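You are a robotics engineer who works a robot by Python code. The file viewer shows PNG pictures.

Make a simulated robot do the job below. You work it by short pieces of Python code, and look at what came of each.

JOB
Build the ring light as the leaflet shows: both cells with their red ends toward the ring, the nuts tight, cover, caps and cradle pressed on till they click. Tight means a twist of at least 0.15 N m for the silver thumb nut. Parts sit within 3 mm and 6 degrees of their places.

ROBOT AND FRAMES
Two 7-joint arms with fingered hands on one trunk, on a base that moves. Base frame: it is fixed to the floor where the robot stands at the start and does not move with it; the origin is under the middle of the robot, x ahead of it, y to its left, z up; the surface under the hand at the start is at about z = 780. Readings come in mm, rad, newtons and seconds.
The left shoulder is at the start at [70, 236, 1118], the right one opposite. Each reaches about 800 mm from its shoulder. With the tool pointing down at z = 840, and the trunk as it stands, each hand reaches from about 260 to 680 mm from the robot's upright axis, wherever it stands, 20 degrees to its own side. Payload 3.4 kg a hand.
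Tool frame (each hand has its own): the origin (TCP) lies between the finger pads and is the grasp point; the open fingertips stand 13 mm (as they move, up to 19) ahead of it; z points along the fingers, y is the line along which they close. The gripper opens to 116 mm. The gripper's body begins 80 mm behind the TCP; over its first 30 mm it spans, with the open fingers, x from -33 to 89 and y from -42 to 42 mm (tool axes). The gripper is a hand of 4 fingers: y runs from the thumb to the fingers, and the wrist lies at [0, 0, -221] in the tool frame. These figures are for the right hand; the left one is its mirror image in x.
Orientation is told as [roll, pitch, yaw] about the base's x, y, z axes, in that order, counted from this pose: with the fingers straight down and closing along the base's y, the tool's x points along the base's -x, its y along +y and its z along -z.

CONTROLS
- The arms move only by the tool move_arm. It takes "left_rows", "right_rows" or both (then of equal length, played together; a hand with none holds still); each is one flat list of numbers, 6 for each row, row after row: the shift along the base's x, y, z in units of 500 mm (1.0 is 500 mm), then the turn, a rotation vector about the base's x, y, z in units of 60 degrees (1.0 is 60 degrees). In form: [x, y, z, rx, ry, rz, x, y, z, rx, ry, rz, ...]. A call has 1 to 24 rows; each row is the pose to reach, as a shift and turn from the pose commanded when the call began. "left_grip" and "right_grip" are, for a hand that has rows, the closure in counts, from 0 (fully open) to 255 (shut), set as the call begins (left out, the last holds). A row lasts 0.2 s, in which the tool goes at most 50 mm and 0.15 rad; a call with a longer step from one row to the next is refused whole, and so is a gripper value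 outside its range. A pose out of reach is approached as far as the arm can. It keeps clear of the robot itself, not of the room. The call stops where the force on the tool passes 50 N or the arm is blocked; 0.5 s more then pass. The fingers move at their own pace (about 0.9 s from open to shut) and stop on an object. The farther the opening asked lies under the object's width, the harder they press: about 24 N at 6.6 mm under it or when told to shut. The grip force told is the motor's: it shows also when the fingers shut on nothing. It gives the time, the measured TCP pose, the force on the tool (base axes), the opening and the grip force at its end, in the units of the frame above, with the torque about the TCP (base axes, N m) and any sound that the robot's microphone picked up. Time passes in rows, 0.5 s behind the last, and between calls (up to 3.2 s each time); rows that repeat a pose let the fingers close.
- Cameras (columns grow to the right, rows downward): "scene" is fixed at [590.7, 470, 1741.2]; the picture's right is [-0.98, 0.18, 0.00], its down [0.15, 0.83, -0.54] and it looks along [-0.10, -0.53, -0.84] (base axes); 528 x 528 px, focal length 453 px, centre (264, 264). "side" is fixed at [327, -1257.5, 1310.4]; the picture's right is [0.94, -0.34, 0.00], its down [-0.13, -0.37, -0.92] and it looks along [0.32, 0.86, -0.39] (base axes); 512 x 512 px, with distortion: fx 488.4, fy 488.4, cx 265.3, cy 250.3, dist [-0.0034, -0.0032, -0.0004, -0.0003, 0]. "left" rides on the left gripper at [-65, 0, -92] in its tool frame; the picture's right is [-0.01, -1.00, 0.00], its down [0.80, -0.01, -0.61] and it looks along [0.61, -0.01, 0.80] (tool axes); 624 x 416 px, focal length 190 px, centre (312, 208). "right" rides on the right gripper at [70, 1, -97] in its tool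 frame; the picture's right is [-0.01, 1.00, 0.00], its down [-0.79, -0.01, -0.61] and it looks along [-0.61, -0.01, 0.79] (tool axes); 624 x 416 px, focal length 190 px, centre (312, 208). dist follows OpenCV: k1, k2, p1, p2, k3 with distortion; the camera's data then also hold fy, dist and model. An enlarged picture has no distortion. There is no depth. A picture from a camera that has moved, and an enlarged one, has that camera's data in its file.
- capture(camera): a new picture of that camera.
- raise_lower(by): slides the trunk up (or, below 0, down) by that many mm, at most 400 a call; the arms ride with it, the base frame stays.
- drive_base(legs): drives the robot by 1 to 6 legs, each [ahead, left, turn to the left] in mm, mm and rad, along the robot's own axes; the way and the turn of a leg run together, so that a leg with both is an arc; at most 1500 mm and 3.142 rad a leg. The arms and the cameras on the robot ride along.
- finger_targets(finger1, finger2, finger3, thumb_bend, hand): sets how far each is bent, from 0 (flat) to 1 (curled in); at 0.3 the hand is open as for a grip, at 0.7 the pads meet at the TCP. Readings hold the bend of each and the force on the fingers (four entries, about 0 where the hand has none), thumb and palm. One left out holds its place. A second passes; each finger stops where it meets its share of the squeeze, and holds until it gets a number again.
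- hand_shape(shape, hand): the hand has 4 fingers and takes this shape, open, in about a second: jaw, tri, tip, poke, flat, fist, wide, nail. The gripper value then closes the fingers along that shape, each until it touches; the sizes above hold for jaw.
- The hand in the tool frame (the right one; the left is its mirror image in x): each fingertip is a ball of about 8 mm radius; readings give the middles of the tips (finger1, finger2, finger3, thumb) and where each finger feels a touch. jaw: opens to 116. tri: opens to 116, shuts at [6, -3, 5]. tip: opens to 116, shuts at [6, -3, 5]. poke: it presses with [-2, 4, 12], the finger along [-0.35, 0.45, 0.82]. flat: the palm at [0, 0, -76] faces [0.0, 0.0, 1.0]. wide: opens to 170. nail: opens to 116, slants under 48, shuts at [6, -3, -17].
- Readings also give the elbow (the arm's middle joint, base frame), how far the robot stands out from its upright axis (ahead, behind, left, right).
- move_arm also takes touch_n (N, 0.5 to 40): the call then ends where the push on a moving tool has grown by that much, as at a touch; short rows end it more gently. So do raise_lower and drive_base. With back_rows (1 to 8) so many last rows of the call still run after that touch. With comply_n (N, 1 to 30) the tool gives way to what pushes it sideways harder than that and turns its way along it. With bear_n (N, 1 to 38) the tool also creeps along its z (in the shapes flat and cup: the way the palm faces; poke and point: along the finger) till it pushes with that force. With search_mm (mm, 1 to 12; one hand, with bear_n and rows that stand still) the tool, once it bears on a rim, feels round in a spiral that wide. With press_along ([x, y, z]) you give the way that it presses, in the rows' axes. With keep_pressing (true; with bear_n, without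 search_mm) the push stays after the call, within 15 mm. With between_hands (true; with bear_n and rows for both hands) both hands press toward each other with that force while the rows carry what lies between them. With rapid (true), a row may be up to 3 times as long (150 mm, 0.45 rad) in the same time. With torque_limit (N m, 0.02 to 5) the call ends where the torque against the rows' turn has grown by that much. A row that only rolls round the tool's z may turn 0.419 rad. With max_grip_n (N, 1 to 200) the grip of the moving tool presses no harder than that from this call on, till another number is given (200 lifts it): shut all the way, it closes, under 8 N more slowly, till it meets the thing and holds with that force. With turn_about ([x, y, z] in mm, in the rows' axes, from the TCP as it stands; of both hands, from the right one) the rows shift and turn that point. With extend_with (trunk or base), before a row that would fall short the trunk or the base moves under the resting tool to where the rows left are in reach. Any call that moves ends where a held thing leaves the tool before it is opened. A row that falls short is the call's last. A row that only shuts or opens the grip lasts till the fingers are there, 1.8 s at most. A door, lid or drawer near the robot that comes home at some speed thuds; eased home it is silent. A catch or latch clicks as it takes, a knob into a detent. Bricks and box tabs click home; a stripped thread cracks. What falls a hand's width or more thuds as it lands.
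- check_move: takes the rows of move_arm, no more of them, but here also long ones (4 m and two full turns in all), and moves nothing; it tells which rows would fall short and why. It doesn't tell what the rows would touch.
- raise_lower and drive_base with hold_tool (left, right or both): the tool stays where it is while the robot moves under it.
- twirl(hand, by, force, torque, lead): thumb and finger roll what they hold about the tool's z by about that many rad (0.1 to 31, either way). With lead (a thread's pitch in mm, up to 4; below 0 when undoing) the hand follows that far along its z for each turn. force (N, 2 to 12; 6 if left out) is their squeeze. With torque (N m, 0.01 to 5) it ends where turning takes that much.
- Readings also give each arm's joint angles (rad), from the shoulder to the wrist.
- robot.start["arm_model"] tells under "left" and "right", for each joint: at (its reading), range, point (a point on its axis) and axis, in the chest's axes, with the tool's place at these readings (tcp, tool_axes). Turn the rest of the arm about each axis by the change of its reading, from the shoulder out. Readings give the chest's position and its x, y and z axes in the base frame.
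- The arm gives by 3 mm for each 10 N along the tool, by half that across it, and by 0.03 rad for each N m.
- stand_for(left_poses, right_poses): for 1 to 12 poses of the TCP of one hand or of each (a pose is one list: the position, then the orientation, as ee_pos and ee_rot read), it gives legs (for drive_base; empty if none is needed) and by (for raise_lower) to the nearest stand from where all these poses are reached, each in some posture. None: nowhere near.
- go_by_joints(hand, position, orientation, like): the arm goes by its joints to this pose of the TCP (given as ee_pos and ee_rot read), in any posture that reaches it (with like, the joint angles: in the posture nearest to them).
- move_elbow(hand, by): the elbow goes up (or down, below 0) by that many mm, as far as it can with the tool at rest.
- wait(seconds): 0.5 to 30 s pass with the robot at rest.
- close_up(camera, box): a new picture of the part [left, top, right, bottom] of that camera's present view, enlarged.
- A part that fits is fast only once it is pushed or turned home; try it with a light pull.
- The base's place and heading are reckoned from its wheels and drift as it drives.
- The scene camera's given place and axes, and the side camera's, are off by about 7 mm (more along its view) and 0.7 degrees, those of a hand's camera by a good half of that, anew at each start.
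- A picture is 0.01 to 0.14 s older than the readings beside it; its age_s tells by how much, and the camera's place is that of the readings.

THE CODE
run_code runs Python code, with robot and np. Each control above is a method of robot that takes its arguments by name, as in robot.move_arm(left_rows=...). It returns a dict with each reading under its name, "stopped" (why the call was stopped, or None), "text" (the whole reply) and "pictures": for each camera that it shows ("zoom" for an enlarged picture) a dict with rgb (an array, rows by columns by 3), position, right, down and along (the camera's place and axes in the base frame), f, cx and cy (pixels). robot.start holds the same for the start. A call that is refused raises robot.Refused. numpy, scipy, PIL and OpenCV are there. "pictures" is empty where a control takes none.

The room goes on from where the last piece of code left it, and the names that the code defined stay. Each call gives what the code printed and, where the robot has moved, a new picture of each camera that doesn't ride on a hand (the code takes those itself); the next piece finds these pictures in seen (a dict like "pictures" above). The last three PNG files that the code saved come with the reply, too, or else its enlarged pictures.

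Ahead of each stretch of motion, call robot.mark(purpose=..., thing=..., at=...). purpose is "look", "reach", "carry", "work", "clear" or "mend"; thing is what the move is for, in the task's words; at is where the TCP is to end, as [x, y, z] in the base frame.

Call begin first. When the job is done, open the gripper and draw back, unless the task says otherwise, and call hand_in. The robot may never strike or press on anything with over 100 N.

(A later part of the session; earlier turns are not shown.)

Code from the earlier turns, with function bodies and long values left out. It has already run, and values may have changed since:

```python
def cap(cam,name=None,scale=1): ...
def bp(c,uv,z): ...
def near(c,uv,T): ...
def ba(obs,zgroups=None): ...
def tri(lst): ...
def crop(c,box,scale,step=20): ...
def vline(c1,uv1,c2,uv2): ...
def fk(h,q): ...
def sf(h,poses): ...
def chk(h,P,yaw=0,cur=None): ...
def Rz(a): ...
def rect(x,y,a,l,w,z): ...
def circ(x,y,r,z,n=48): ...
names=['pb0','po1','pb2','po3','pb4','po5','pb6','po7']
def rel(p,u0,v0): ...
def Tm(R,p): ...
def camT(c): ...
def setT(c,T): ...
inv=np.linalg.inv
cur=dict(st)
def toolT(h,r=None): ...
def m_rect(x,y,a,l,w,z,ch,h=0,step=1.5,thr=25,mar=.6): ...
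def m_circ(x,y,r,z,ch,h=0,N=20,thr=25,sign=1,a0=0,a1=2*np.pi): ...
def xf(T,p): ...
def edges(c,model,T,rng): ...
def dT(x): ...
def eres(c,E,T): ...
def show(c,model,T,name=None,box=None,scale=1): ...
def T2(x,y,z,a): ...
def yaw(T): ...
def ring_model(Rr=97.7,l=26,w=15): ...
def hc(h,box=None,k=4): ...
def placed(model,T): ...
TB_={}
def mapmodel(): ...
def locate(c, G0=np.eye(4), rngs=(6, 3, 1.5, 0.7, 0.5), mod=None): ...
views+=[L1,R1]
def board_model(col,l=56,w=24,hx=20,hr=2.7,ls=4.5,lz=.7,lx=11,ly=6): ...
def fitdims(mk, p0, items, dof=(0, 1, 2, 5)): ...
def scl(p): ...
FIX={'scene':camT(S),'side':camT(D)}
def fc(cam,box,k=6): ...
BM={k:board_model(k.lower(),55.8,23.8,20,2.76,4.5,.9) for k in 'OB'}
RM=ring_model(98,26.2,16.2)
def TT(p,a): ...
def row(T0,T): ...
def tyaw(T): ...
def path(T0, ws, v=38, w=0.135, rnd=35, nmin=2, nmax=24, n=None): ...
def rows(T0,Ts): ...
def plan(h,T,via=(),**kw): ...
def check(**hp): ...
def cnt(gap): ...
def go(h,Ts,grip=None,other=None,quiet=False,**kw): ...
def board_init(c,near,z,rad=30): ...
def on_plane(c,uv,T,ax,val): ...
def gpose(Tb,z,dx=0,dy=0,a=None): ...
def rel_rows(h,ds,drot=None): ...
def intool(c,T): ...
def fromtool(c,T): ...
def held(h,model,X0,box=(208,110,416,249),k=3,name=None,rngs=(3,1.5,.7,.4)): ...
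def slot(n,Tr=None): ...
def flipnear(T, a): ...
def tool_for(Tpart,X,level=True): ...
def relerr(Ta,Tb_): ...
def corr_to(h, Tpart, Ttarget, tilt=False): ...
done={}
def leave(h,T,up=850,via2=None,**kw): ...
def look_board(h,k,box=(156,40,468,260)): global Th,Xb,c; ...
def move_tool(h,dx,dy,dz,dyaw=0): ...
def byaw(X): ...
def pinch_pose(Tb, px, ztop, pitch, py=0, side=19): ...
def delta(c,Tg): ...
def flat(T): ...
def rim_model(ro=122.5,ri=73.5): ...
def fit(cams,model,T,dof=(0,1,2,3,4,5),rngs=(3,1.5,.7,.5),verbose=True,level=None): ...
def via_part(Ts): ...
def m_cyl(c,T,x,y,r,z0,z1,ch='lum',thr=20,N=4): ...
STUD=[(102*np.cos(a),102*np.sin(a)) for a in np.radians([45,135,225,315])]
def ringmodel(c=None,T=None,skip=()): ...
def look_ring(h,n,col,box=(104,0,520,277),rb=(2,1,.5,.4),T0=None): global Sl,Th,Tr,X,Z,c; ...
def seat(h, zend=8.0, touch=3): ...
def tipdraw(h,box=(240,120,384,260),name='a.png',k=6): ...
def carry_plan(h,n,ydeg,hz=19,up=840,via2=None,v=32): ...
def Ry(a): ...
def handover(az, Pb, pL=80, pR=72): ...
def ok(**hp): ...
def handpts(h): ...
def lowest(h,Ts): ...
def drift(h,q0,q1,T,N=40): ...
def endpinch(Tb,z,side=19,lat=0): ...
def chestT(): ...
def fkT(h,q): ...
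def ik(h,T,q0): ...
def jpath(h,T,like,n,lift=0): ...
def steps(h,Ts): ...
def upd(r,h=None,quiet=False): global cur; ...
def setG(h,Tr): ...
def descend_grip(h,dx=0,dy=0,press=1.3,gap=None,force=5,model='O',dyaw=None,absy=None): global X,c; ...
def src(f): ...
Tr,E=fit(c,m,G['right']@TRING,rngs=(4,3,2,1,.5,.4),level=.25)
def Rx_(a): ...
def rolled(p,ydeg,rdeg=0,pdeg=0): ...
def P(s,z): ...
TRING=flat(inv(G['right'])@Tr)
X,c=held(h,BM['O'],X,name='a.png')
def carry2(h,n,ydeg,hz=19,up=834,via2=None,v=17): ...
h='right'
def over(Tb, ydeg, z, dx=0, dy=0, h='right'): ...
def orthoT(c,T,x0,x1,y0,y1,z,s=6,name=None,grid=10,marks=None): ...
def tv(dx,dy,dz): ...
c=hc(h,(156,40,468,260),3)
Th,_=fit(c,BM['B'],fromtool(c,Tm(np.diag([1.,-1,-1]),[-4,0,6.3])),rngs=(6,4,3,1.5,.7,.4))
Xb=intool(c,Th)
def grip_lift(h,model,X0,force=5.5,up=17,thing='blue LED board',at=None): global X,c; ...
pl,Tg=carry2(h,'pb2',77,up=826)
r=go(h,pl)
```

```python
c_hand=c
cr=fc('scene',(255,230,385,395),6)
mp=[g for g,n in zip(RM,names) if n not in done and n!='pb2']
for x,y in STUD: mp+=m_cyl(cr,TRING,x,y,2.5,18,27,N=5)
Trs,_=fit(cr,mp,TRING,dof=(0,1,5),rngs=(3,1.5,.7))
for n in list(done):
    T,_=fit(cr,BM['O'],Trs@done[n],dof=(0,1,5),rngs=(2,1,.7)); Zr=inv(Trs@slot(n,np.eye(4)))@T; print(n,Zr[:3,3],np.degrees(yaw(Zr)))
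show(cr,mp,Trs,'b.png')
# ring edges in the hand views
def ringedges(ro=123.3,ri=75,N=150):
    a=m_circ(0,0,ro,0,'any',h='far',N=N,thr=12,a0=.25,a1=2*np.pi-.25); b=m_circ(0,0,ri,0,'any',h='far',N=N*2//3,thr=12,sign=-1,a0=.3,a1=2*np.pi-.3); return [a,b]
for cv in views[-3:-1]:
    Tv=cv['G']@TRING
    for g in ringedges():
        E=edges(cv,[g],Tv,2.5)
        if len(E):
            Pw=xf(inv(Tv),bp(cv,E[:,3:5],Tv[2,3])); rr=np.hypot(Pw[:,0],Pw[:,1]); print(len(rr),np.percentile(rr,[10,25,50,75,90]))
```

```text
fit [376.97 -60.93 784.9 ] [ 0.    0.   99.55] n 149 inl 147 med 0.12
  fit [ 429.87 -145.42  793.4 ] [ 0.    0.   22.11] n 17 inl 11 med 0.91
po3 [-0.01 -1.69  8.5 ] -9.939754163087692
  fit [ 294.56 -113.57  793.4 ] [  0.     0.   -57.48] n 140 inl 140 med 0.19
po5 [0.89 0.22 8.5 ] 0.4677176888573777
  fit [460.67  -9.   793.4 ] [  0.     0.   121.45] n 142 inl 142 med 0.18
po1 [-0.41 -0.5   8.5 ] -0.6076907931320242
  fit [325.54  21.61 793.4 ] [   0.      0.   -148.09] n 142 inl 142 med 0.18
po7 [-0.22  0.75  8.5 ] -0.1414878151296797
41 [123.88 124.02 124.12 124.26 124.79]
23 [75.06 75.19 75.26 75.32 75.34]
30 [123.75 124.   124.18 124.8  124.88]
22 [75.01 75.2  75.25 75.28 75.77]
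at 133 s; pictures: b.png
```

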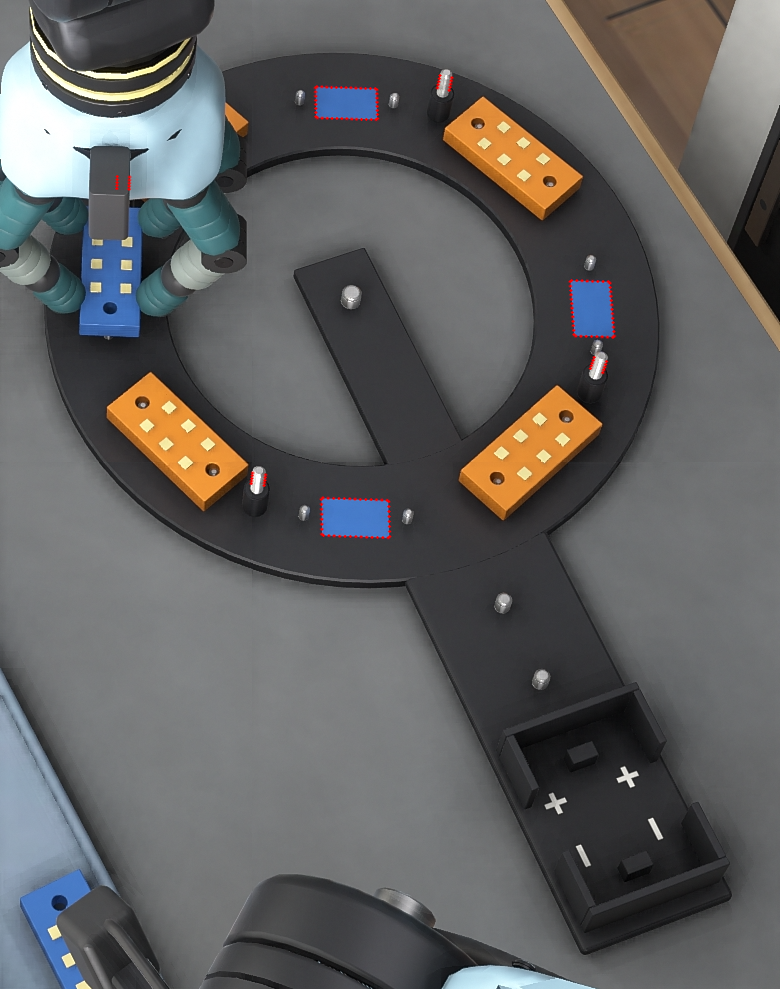

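```python
for n in('po5','po1','po7'):
    T,_=fit(cr,BM['O'],Trs@done[n],dof=(0,1,5),rngs=(2,1,.7),verbose=False); done[n]=inv(Trs)@T
unsure={'po3'}
def sub(model,k): return [{**g,'p':g['p'][::k],'n':g['n'][::k]} for g in model]
def ringmodel(c=None,T=None,skip=()):
    m=[g for g,n in zip(RM,names) if n not in done and n not in skip]
    for n,Tb in done.items():
        if n not in unsure: m+=sub(placed(BM[n[1].upper()],Tb),2)
    m+=ringedges(124.1,75.25,220)
    if c is not None:
        for x,y in STUD: m+=m_cyl(c,T,x,y,2.5,18,27,N=8)+[m_circ(x,y,2.45,28,'lum',h='far',N=30)]
        for n in names:
            if n in done or n in skip: continue
            for s in(-20,20):
                p=xf(slot(n,np.eye(4)),np.array([s,0,0.])); m+=m_cyl(c,T,p[0],p[1],2.1,2,4,N=2)
    return m
look_ring(h,'pb2','B',T0=Tr,rb=(3,2,1,.5,.4))
T,_=fit(c,BM['O'],Tr@done['po3'],rngs=(2,1,.5,.4)); relerr(Tr@slot('po3',np.eye(4)),T)
```

```text
fit [374.79 -61.69 787.19] [ 0.19  0.7  99.5 ] n 192 inl 165 med 0.37
  in tool [-4.45 -0.58  5.71]
  rel [ 1.62 -0.45 16.53] [0.73 0.25 0.12]
  fit [ 427.71 -144.01  794.44] [ 0.37 -0.01 31.72] n 142 inl 141 med 0.37
  rel [1.2  0.08 6.27] [ 0.94 -0.45 -0.28]
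at 133 s; pictures: a.png
```

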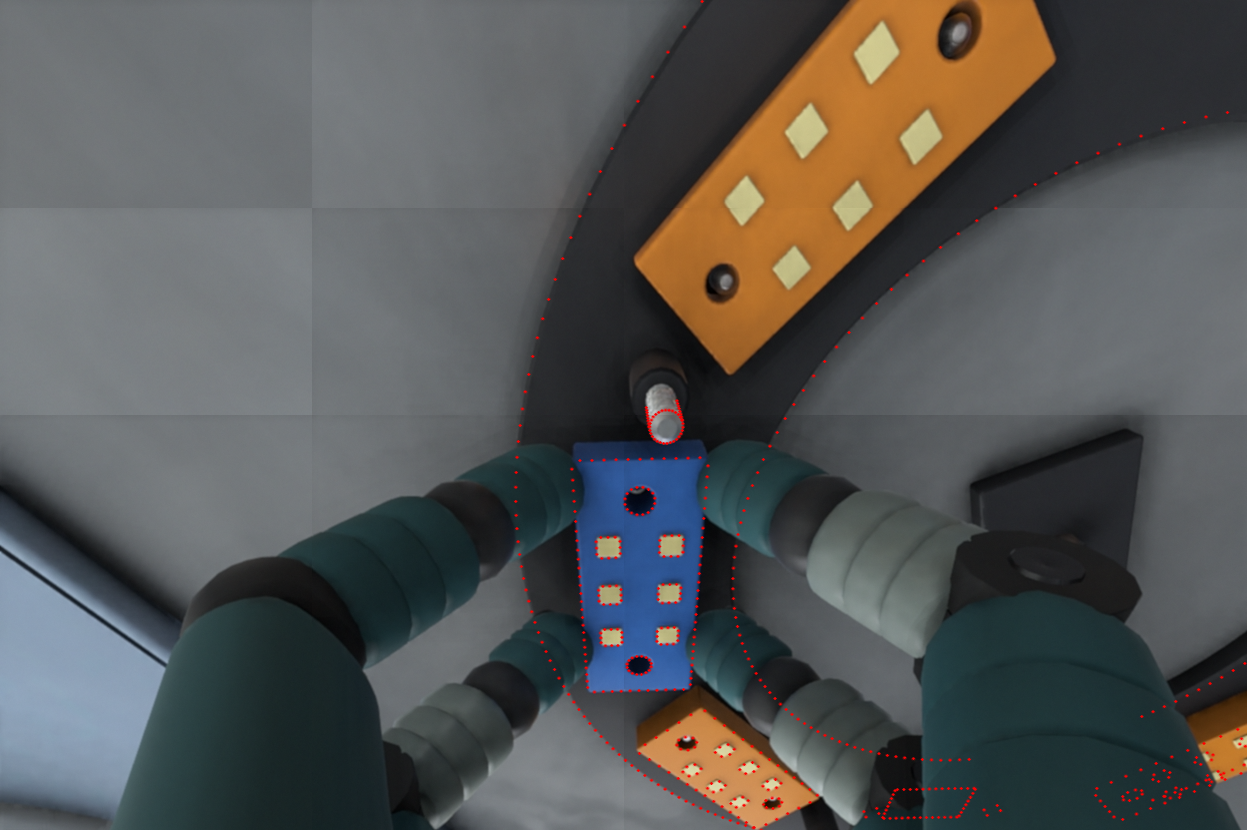

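```python
print([(len(g['p']),g['ch'],g['h']) for g in BM['B']])
for sel in ([0],list(range(1,len(BM['B'])))):
    Tt,_=fit(c,[BM['B'][i] for i in sel],Th,rngs=(1,.5,.4),verbose=False); print(sel,intool(c,Tt)[:3,3])
def pintops(ns):
    m=[]
    for n in ns:
        for s in(-20,20):
            p=xf(slot(n,np.eye(4)),np.array([s,0,0.])); m.append(m_circ(p[0],p[1],1.15,6.2,'lum',N=12,thr=10))
    return m
for zr in (785.0,785.9):
    T0=flat(Tr); T0[2,3]=zr
    m=ringmodel(c,T0,('pb2',))
    T1,E=fit(c,m,T0,dof=(0,1,5),rngs=(2,1,.5,.4)); relerr(flipnear(slot('pb2',T1),tyaw(toolT(h))),Th); relerr(T1@slot('po3',np.eye(4)),T)
im=show(c,m+pintops(['po3','po1','pb2']),T1,box=(560,0,1040,800),scale=1.6,name='a.png')
```

```text
[(76, 'b', 'far'), (12, 'led', 0), (12, 'led', 0), (12, 'led', 0), (12, 'led', 0), (12, 'led', 0), (12, 'led', 0), (16, 'dark', 0), (16, 'dark', 0)]
[0] [-4.56 -0.6   5.65]
[1, 2, 3, 4, 5, 6, 7, 8] [-4.61 -0.57  5.95]
  fit [375.05 -60.37 785.  ] [ 0.    0.   99.49] n 193 inl 103 med 0.92
  rel [ 2.73 -0.43 18.9 ] [ 0.83 -0.47  0.14]
  rel [ 0.35 -0.84  9.44] [ 0.37 -0.01 -0.27]
  fit [374.82 -60.84 785.9 ] [ 0.   0.  99.5] n 185 inl 142 med 0.37
  rel [ 2.25 -0.31 18.  ] [ 0.83 -0.47  0.12]
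  rel [ 0.77 -0.56  8.54] [ 0.37 -0.01 -0.28]
at 133 s; pictures: a.png
```

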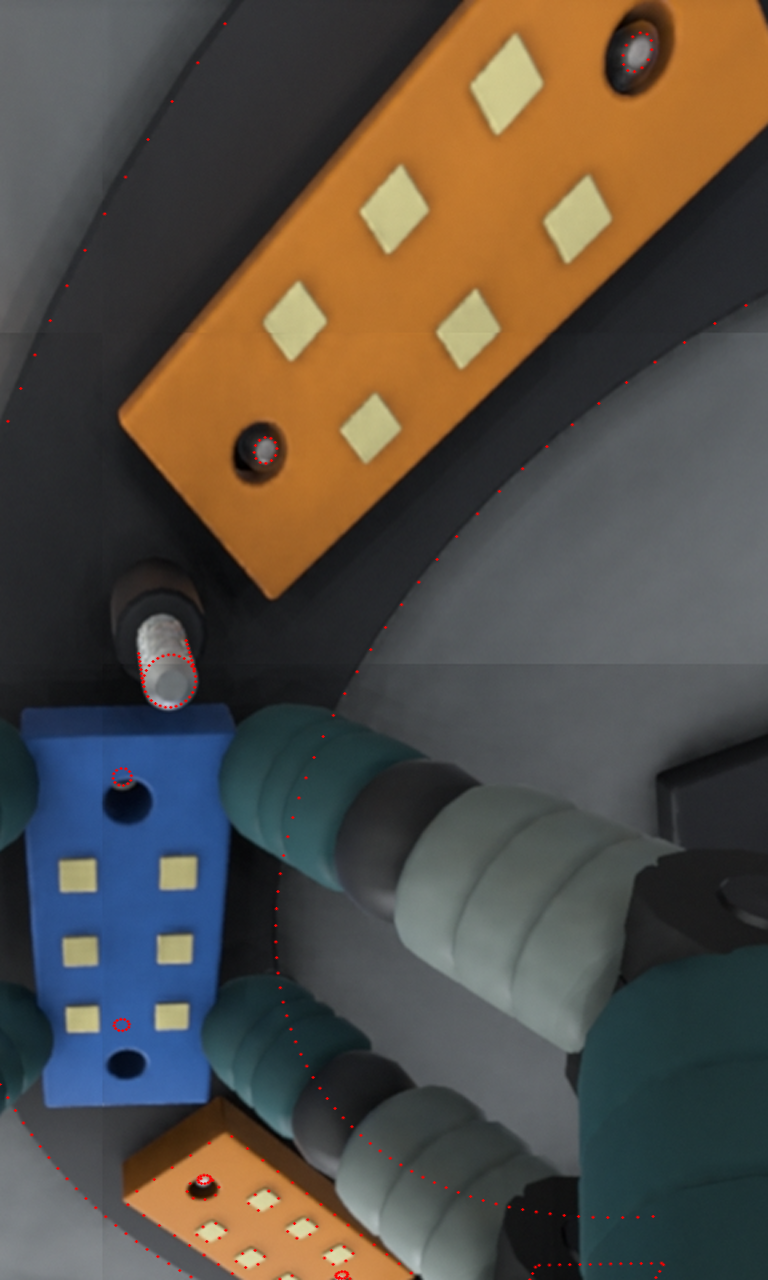

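```python
done['po3']=flat(inv(T1)@T); unsure=set()
Tr=T1; Sl=flipnear(slot('pb2',Tr),tyaw(toolT(h))); Z=relerr(Sl,Th)
seat(h,8.5)
look_ring(h,'pb2','B',T0=Tr)
```

```text
rel [ 2.25 -0.31 18.  ] [ 0.83 -0.47  0.12]
t 135.2 stopped: stopped in row 6 (right hand): the force on the tool changed by as much as was asked; the commanded pose now lies on the row's line, as far along as the tool got []
  right [473.6, -86.8, 799.7] [ 0.52  0.11 77.06] F [0.3, -2.7, 1.4] M [-0.02, -0.05, -0.02] gap 22.1 grip 5.6 ff [4.9, 5.6, 5.8, 0.0, 5.3, 0.1] touch [[19.5, 11.6, 5.6], [-18.6, 13.6, 5.7], [-18.5, -12.2, 4.7], [19.0, -12.3, 4.1]]
  err [-1.37 -1.31 -2.8 ] [-0.   -0.   -0.12] q [0.686, 0.602, -1.759, 1.915, -2.531, 1.262, 1.981] chest z 1324.9
  tips [[19.5, 18.4, 4.3], [-19.1, 18.4, 3.2], [-19.3, -17.7, 4.4], [18.8, -17.8, 3.6]]
  fit [376.41 -61.21 784.72] [ 0.05  0.05 99.52] n 227 inl 191 med 0.45
  in tool [-4.18 -0.67  5.56]
  rel [-0.46  0.06  9.14] [ 0.83 -0.39  0.06]
at 135 s; pictures: scene, side, a.png
```

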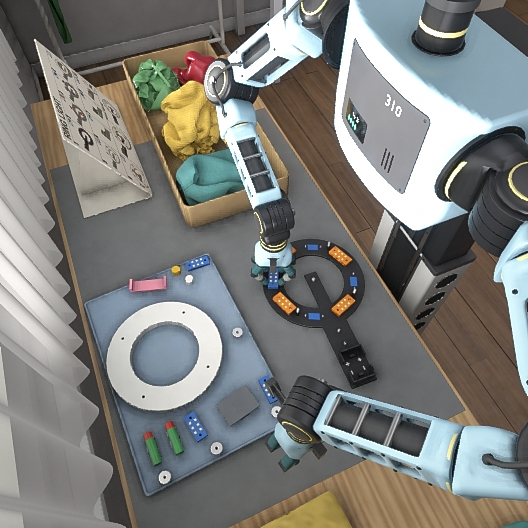

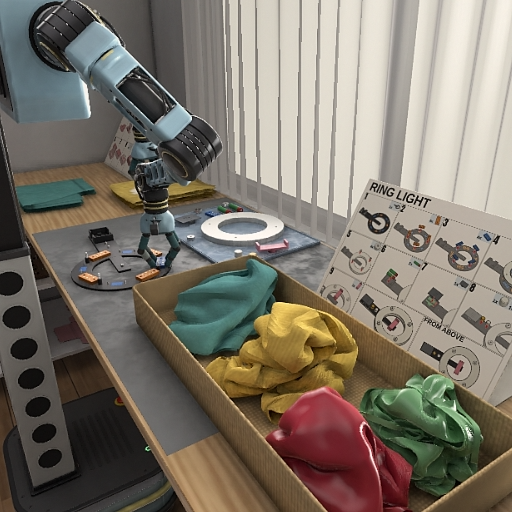

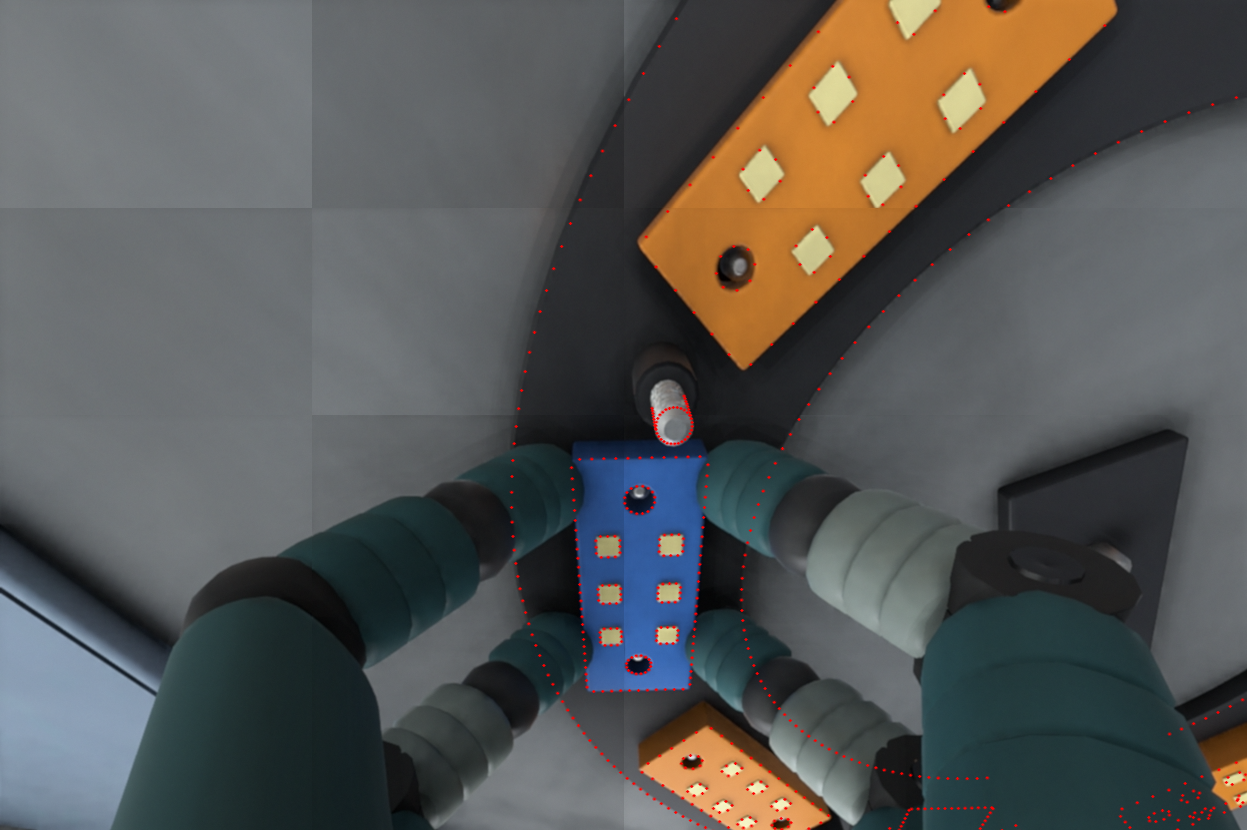

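```python
done['pb2']=slot('pb2',np.eye(4))@T2(0,0,8.5,0); unsure={'pb2'}
c0=fc('scene',(120,30,300,235),3)
print('box corners',bp(setT(cap('scene'),FIX['scene']),np.array([[192,226],[288,192]]),779))
def release(h,thing,gap=34,n=2):
    p=toolT(h)[:3,3]; robot.mark(purpose='clear',thing=thing,at=[float(p[0]),float(p[1]),float(p[2]+30)])
    go(h,rel_rows(h,[[0,0,0]]*(n-1)+[[0,0,.5]]),grip=cnt(gap),quiet=True); print('gap',cur[h+'_finger_gap'])
TgR=over(TB_['B1'],193,823,dx=-5,dy=0)
TgL=over(TB_['B3'],-74.2,821,dx=-5,dy=0,h='left')
p0=toolT('right')[:3,3]
plR=plan('right',TgR,via=[[p0[0],p0[1],846],[TgR[0,3]-15,TgR[1,3],846]],rnd=22,rwin=(.12,.95),v=38,dyaw=np.radians(193)-tyaw(toolT('right')),w=.145)
plL=plan('left',TgL,via=[[TgL[0,3],TgL[1,3]+10,855]],rnd=30,n=len(plR))
print(len(plR),ok(right=plR,left=plL)); print([np.round(T[:3,3]).tolist() for T in plR])
```

```text
box corners [[ 652.65 -286.9   779.  ]
 [ 376.18 -356.21  779.  ]]
17 ok
[[474.0, -87.0, 805.0], [474.0, -87.0, 815.0], [474.0, -87.0, 831.0], [482.0, -90.0, 843.0], [496.0, -96.0, 846.0], [510.0, -103.0, 846.0], [524.0, -109.0, 846.0], [538.0, -115.0, 846.0], [552.0, -121.0, 846.0], [566.0, -128.0, 846.0], [581.0, -134.0, 846.0], [595.0, -140.0, 846.0], [609.0, -146.0, 846.0], [623.0, -152.0, 844.0], [635.0, -155.0, 836.0], [641.0, -155.0, 827.0], [644.0, -155.0, 823.0]]
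at 135 s; pictures: scene, side, 1010_zoom.png, 1011_zoom.png, 1012_zoom.png
```

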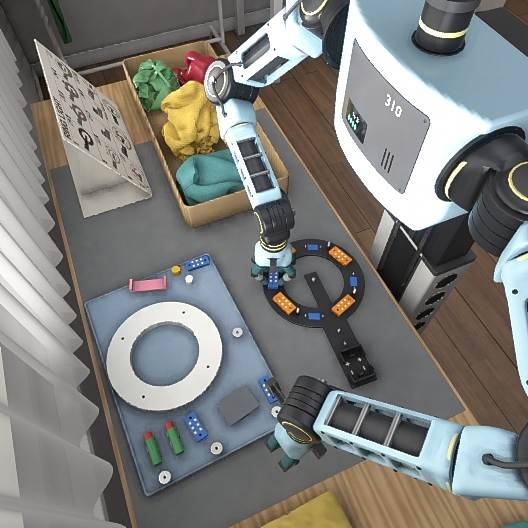

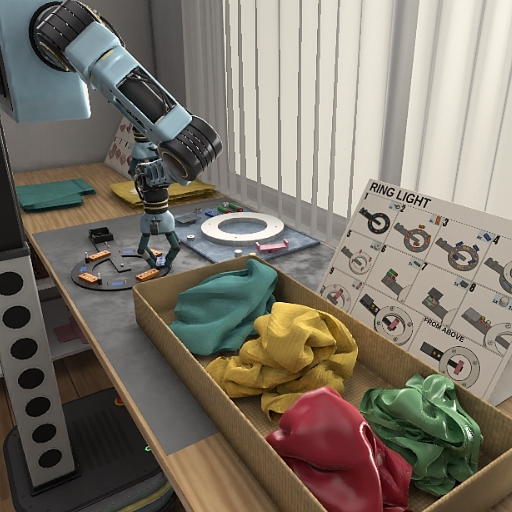

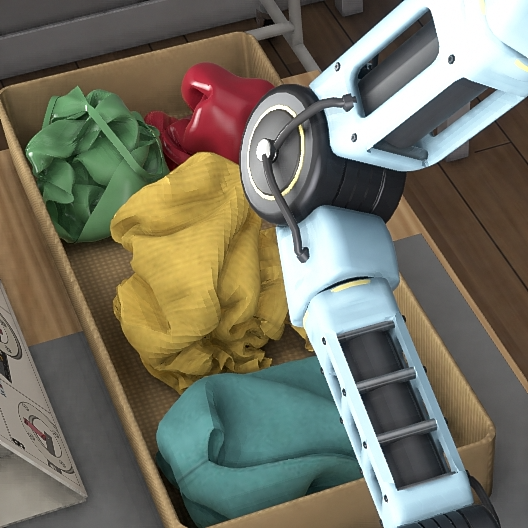

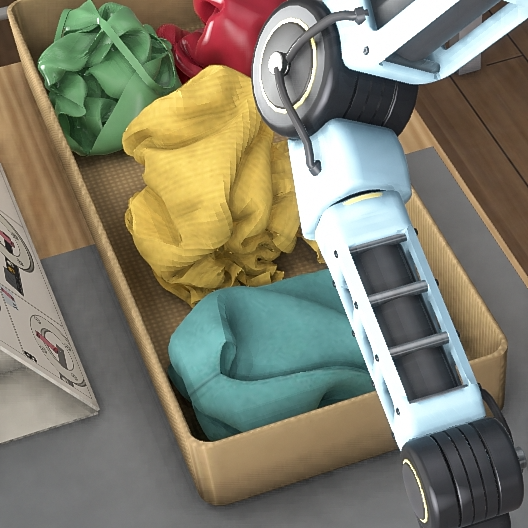

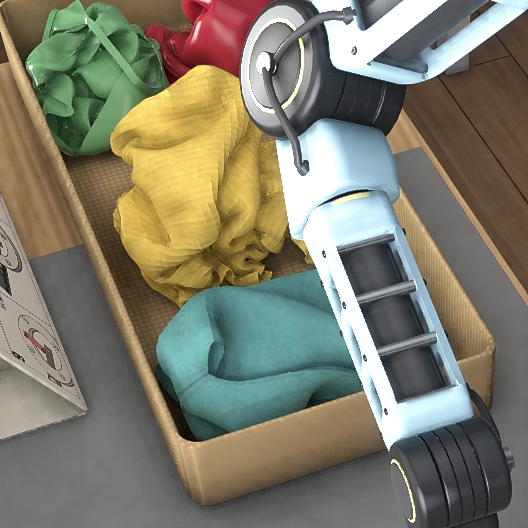

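```python
release('right','blue LED board')
robot.mark(purpose='reach',thing='blue LED board',at=[float(v) for v in TgL[:3,3]])
upd(robot.hand_shape(shape='tip',hand='left'),'left')
robot.mark(purpose='reach',thing='blue LED board',at=[float(v) for v in TgR[:3,3]])
p0=toolT('right')[:3,3]
plR=plan('right',TgR,via=[[p0[0],p0[1],848],[TgR[0,3]-15,TgR[1,3],846]],rnd=22,rwin=(.14,.97),v=38,dyaw=np.radians(193)-tyaw(toolT('right')),w=.145)
plL=plan('left',TgL,via=[[TgL[0,3],TgL[1,3]+10,855]],rnd=30,n=len(plR))
r=go('right',plR,grip=cnt(28),other=('left',plL,cnt(28)))
h='right'; look_board(h,'B1')
orthoT(c,Th,-45,60,-50,60,-4.8,7,'b.png'); orthoT(c,Th,-45,60,-50,60,10,7,'c.png')
```

```text
gap 34.8
t 137.8 stopped: None []
  left [509.6, 319.6, 899.2] [ -0.23  -0.11 -65.09] F [-0.1, 0.2, 0.6] M [0.04, 0.02, -0.02] gap 114.2 grip 0.0 ff [0.0, 0.0, 0.0, 0.0, 0.0, 0.1] touch None
t 142.5 stopped: None []
  left [535.6, 181.1, 822.7] [ -0.06   0.11 -74.31] F [-0.1, -0.2, -0.3] M [0.02, 0.01, 0.02] gap 28.5 grip 0.1 ff [0.0, 0.1, 0.1, 0.0, 0.0, 0.1] touch None
  right [643.5, -154.1, 823.5] [   0.06   -0.06 -167.19] F [-0.4, -0.4, 0.1] M [0.01, 0.02, -0.02] gap 29.0 grip 0.1 ff [0.0, 0.0, 0.0, 0.1, 0.0, 0.1] touch None
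  err [ 0.54 -1.28 -0.5 ] [ 0.07 -0.04  0.19] q [1.183, 0.724, -1.993, 1.682, -2.011, 0.962, -0.422] chest z 1325.3
  tips [[19.3, 22.5, 3.7], [-19.2, 21.8, 4.3], [-19.0, -21.2, 3.9], [19.1, -22.2, 5.0]]
  fit [ 649.27 -161.34  795.99] [ 0.01 -0.29 11.04] n 169 inl 164 med 0.24
  in tool [ 6.57  5.09 27.54] [0.02 0.43 1.82]
at 142 s; pictures: scene, side, a.png, b.png, c.png
```

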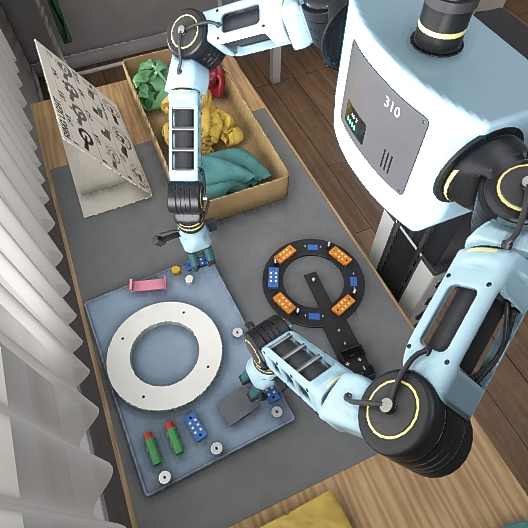

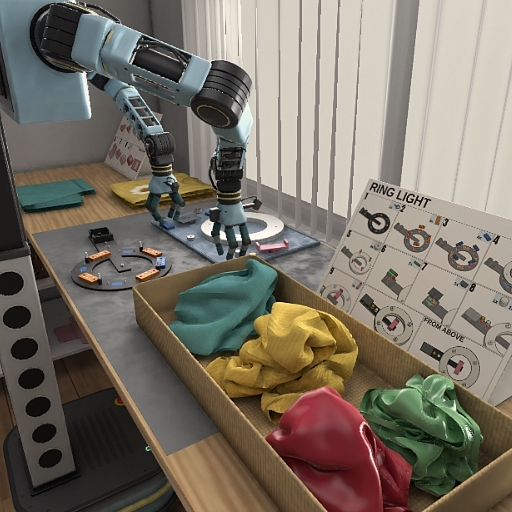

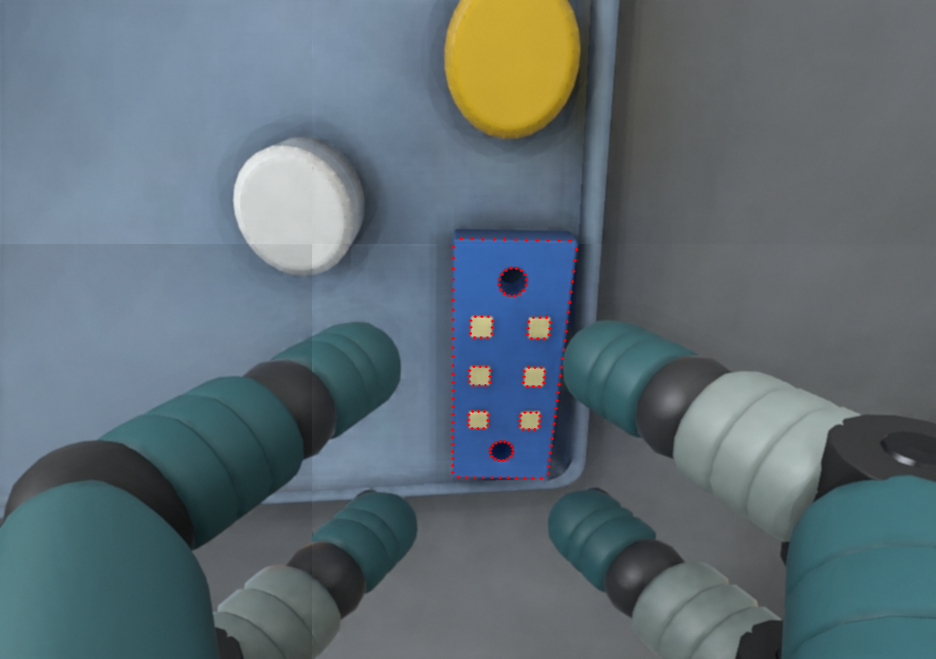

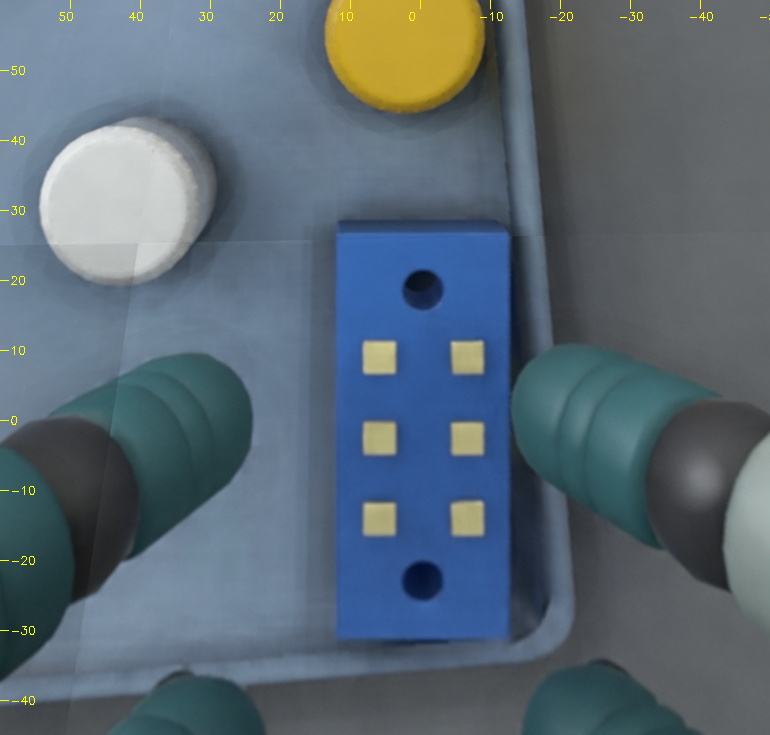

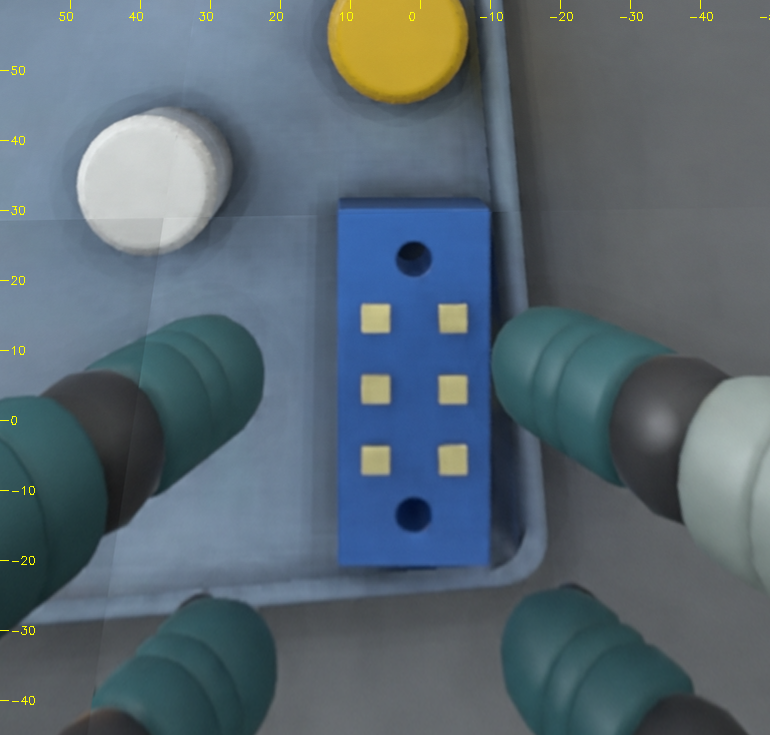

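```python
def board_rows(h,seq,dang):
    # seq: finger centre (x,y) in the board's frame of the last picture and height of the board top in the tool; dang: tool yaw against the board
    Tt=fromtool(c,np.eye(4)); mid={'right':-.5,'left':.1}[h]; Fb=flat(Th)
    dy=(yaw(Fb)+np.pi+np.radians(dang)-tyaw(Tt)+np.pi)%(2*np.pi)-np.pi
    fcen=xf(Tt,np.array([0,mid,4.3])); ds=[]
    for x,y,z in seq:
        d=xf(Fb,np.array([x,y,0.]))-fcen; d[2]=-(Xb[2,3]-z); ds.append(d)
    return rel_rows(h,ds,[0,0,dy])
pl=board_rows(h,[(-5,2.5,22),(-3.8,.7,14),(-3.8,.5,10.2),(-4,4.5,10),(-4.3,9,10),(-4.5,10.6,9.6),(-4.5,10.6,7.5),(-4.5,10.6,5.4)],4.3)
robot.mark(purpose='reach',thing='blue LED board (off the tray rim)',at=[float(v) for v in pl[-1][:3,3]])
r=go(h,pl,grip=cnt(24.8))
c=hc(h,(156,40,468,260),3); Th,_=fit(c,BM['B'],fromtool(c,Tm(np.diag([1.,-1,-1]),[4,0,6.3])),rngs=(6,4,3,1.5,.7,.4)); Xb=intool(c,Th); print(Xb[:3,3],np.degrees(byaw(Xb)))
show(c,BM['B'],Th,'a.png')
```

```text
t 144.5 stopped: None []
  right [645.8, -149.9, 802.4] [   0.11   -0.11 -164.55] F [-0.5, -0.5, 0.4] M [-0.02, -0.05, -0.01] gap 25.9 grip 0.0 ff [0.7, 0.0, 0.1, 0.1, 0.0, 0.0] touch [[20.0, 22.8, 14.4], None, None, None]
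  err [-1.16  1.33 -1.04] [ 0.07 -0.04 -0.15] q [1.141, 0.667, -1.997, 1.59, -2.009, 0.925, -0.482] chest z 1325.3
  tips [[19.3, 21.7, 5.5], [-19.2, 20.5, 5.1], [-18.8, -20.6, 4.4], [18.9, -20.4, 4.2]]
  fit [ 646.47 -150.46  795.88] [-0.25 -0.04 14.89] n 169 inl 168 med 0.28
[ 2.18 -0.19  6.8 ] -0.46603592348277934
at 144 s; pictures: scene, side, a.png
```

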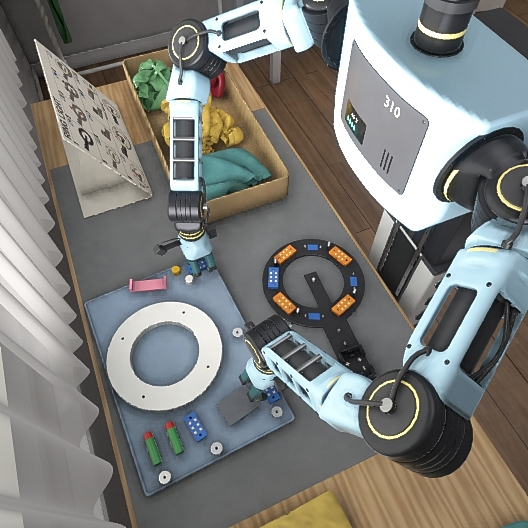

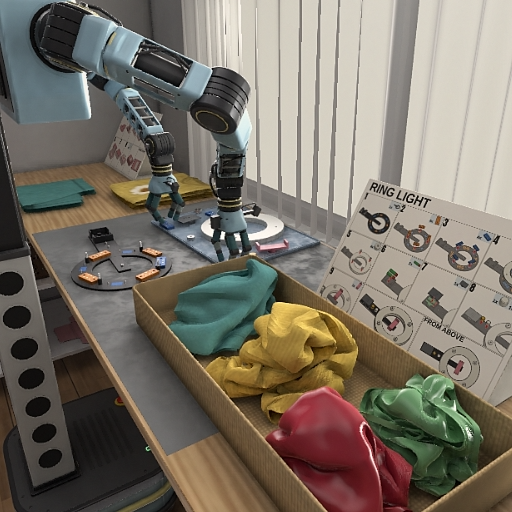

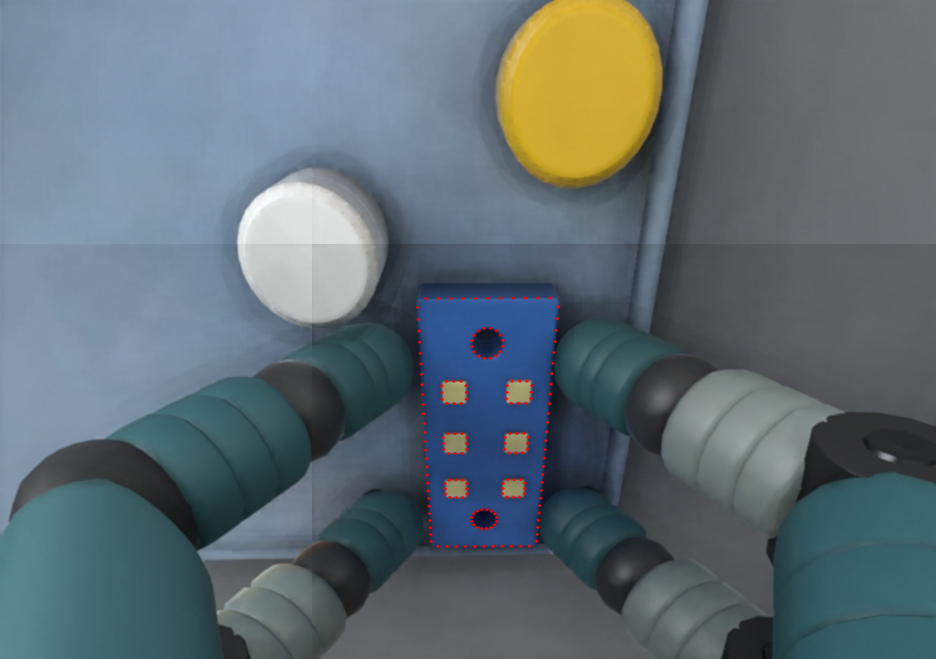

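```python
def grip_lift(h,model,X0,force=5.5,up=17,thing='blue LED board',at=None,sink=0):
    global X,c
    go(h,rel_rows(h,[[0,0,-sink]]*3),grip=255,max_grip_n=force)
    robot.mark(purpose='carry',thing=thing,at=at)
    go(h,rel_rows(h,[[0,0,3],[0,0,up*.55],[0,0,up]]))
    X,c=held(h,model,X0,name='a.png',rngs=(4,3,1.5,.7,.4)); print(xf(inv(X),np.array(cur[h+'_fingertips'])))
grip_lift(h,BM['B'],Xb,at=[354.,-157.,810.],sink=.7,up=18)
```

```text
t 145.6 stopped: None []
  right [645.8, -150.2, 801.9] [   0.11   -0.11 -164.55] F [0.5, -1.0, 2.7] M [0.01, 0.0, 0.01] gap 21.5 grip 5.5 ff [5.0, 5.0, 5.5, 0.0, 4.1, 0.0] touch [[18.5, 11.4, 4.9], [-18.2, 12.6, 4.9], [-17.4, -12.9, 6.4], [19.3, -12.2, 4.4]]
  err [ 0.   0.3 -0.2] [0. 0. 0.] q [1.141, 0.665, -1.997, 1.588, -2.009, 0.925, -0.482] chest z 1325.3
  tips [[19.0, 17.8, 3.3], [-19.6, 16.8, 5.4], [-19.9, -18.6, 4.7], [18.6, -17.7, 4.3]]
t 146.7 stopped: None []
  right [644.7, -149.3, 819.0] [   0.11   -0.11 -164.55] F [-0.2, 0.1, -0.6] M [-0.02, -0.01, -0.02] gap 21.3 grip 5.4 ff [4.5, 4.7, 4.8, 0.0, 4.1, 0.0] touch [[18.7, 12.5, 5.2], [-18.8, 11.8, 5.0], [-19.8, -12.0, 5.2], [19.3, -11.5, 5.0]]
  err [ 1.1 -0.9  0.9] [0. 0. 0.] q [1.173, 0.7, -1.99, 1.653, -2.007, 0.958, -0.468] chest z 1325.3
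  tips [[19.0, 17.8, 3.3], [-18.5, 16.6, 4.3], [-19.9, -18.6, 4.7], [18.6, -17.7, 4.3]]
  fit [ 645.02 -149.38  812.91] [-1.77  0.14 15.15] n 152 inl 149 med 0.33
  in tool [ 2.11 -1.21  6.79] [-1.78  0.04  0.32]
[[ 17.   -19.02   2.88]
 [-20.5  -18.     1.95]
 [-22.1   17.19   2.64]
 [ 16.4   16.49   2.99]]
at 147 s; pictures: scene, side, a.png
```

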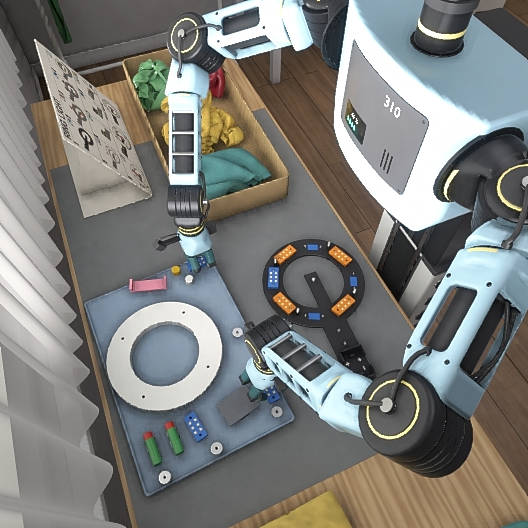

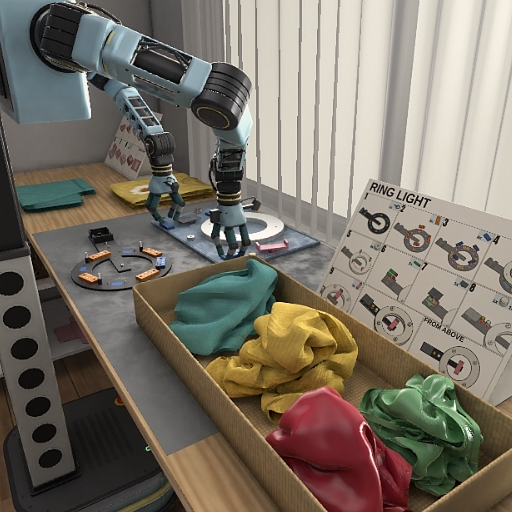

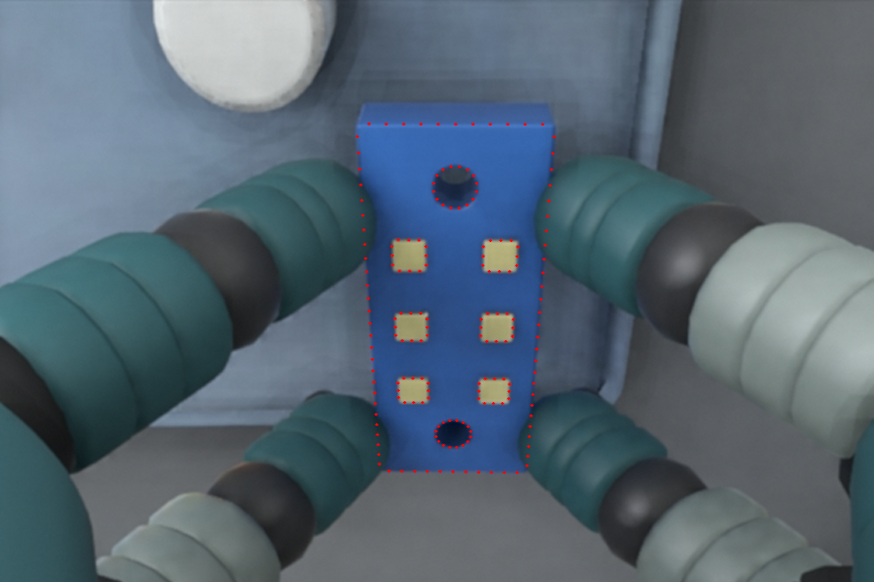

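```python
pl,Tg=carry2(h,'pb4',167,up=834); print(len(pl),Tg[:3,3],ok(right=pl))
r=go(h,pl)
if not r['stopped']: look_ring(h,'pb4','B',rb=(3,2,1,.5,.4))
```

```text
21 [ 351.36 -154.98  810.77] ok
t 151.4 stopped: None []
  right [353.1, -155.4, 811.3] [ -2.12  -0.06 167.19] F [-0.2, 0.0, 0.5] M [-0.02, 0.0, 0.01] gap 22.7 grip 5.4 ff [4.5, 5.1, 4.9, 0.0, 4.5, 0.1] touch [[18.8, 12.1, 5.1], [-18.3, 12.1, 5.2], [-19.2, -11.9, 4.3], [19.3, -11.7, 5.5]]
  err [-1.74  0.42 -0.53] [-0.34  0.06 -0.01] q [0.871, 0.621, -2.346, 2.208, -2.871, 1.21, 0.974] chest z 1325.7
  tips [[19.1, 18.3, 4.7], [-19.6, 18.9, 3.2], [-19.5, -18.0, 4.7], [18.6, -17.7, 4.3]]
  fit [376.07 -63.91 785.62] [-0.54  0.23 99.24] n 299 inl 217 med 0.5
  in tool [ 2.35 -0.95  6.05]
  rel [-0.84  1.47 19.12] [ 2.15  0.81 -0.11]
at 151 s; pictures: scene, side, a.png
```

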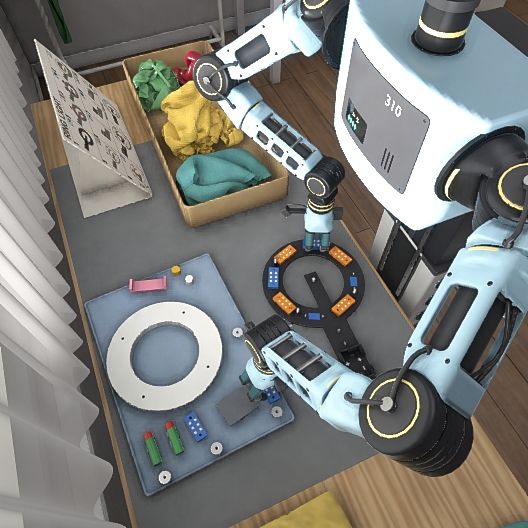

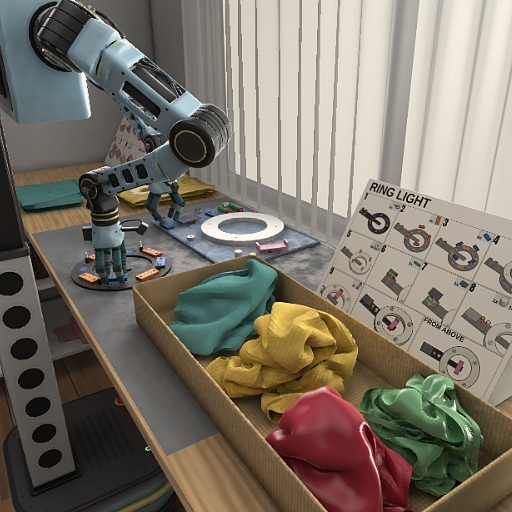

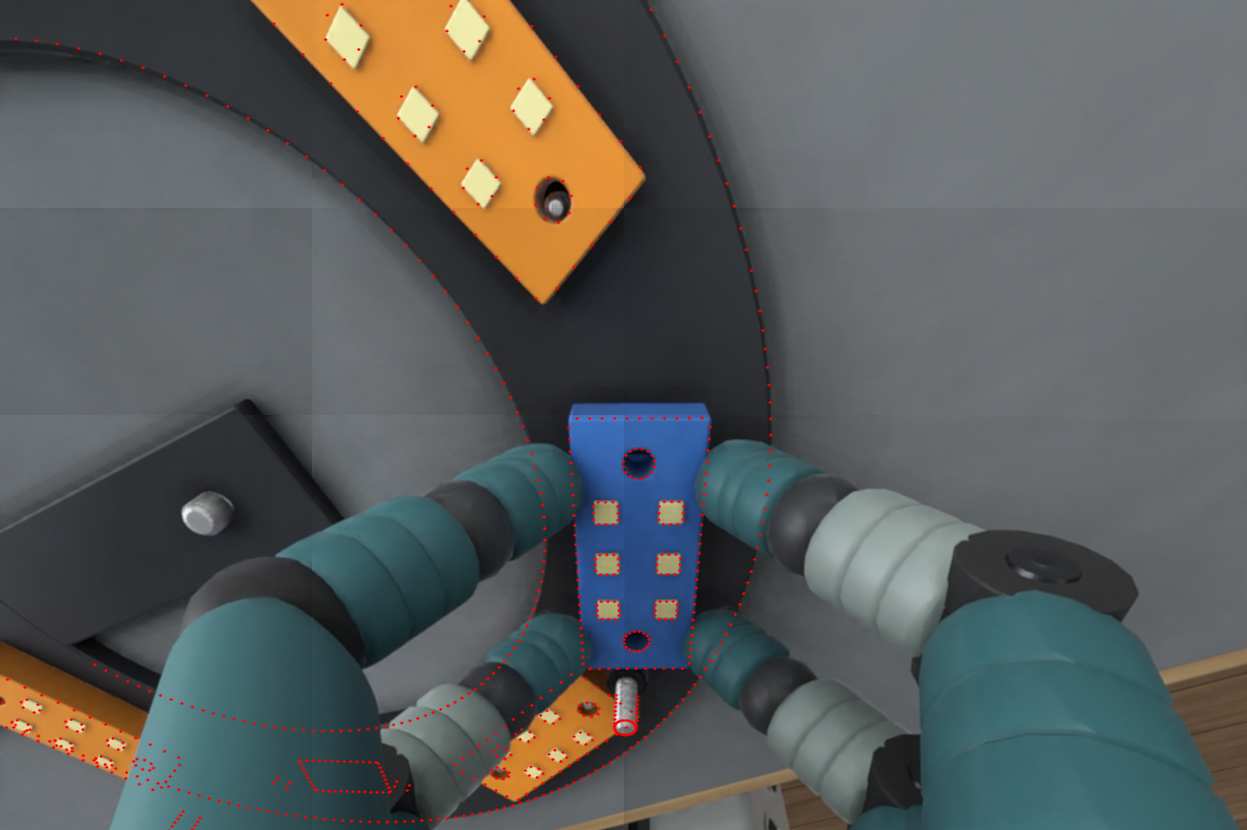

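```python
m=ringmodel(c,Tr,('pb4',))
T1,E=fit(c,m,Tr,rngs=(1.5,1,.7,.5,.4),level=.5); relerr(flipnear(slot('pb4',T1),tyaw(toolT(h))),Th)
T,_=fit(c,BM['O'],T1@done['po3'],rngs=(2,1,.5,.4)); relerr(T1@slot('po3',np.eye(4)),T); print(inv(slot('po3',np.eye(4)))@done['po3'])
im=show(c,m+pintops(['po3','po5','pb4'])+[m_circ(0,0,3,6.2,'lum')],T1,box=(140,0,840,830),scale=1.5,name='a.png')
```

```text
fit [376.08 -63.92 785.64] [-0.56  0.24 99.24] n 299 inl 218 med 0.5
  rel [-0.83  1.47 19.11] [ 2.15  0.83 -0.11]
  fit [ 428.4  -146.91  792.94] [ 1.68  1.79 32.01] n 110 inl 97 med 0.25
  rel [ 0.9  -0.16  6.55] [2.11 2.22 0.25]
[[ 1.    0.    0.    0.77]
 [-0.    1.    0.   -0.56]
 [ 0.    0.    1.    8.54]
 [ 0.    0.    0.    1.  ]]
at 151 s; pictures: a.png
```

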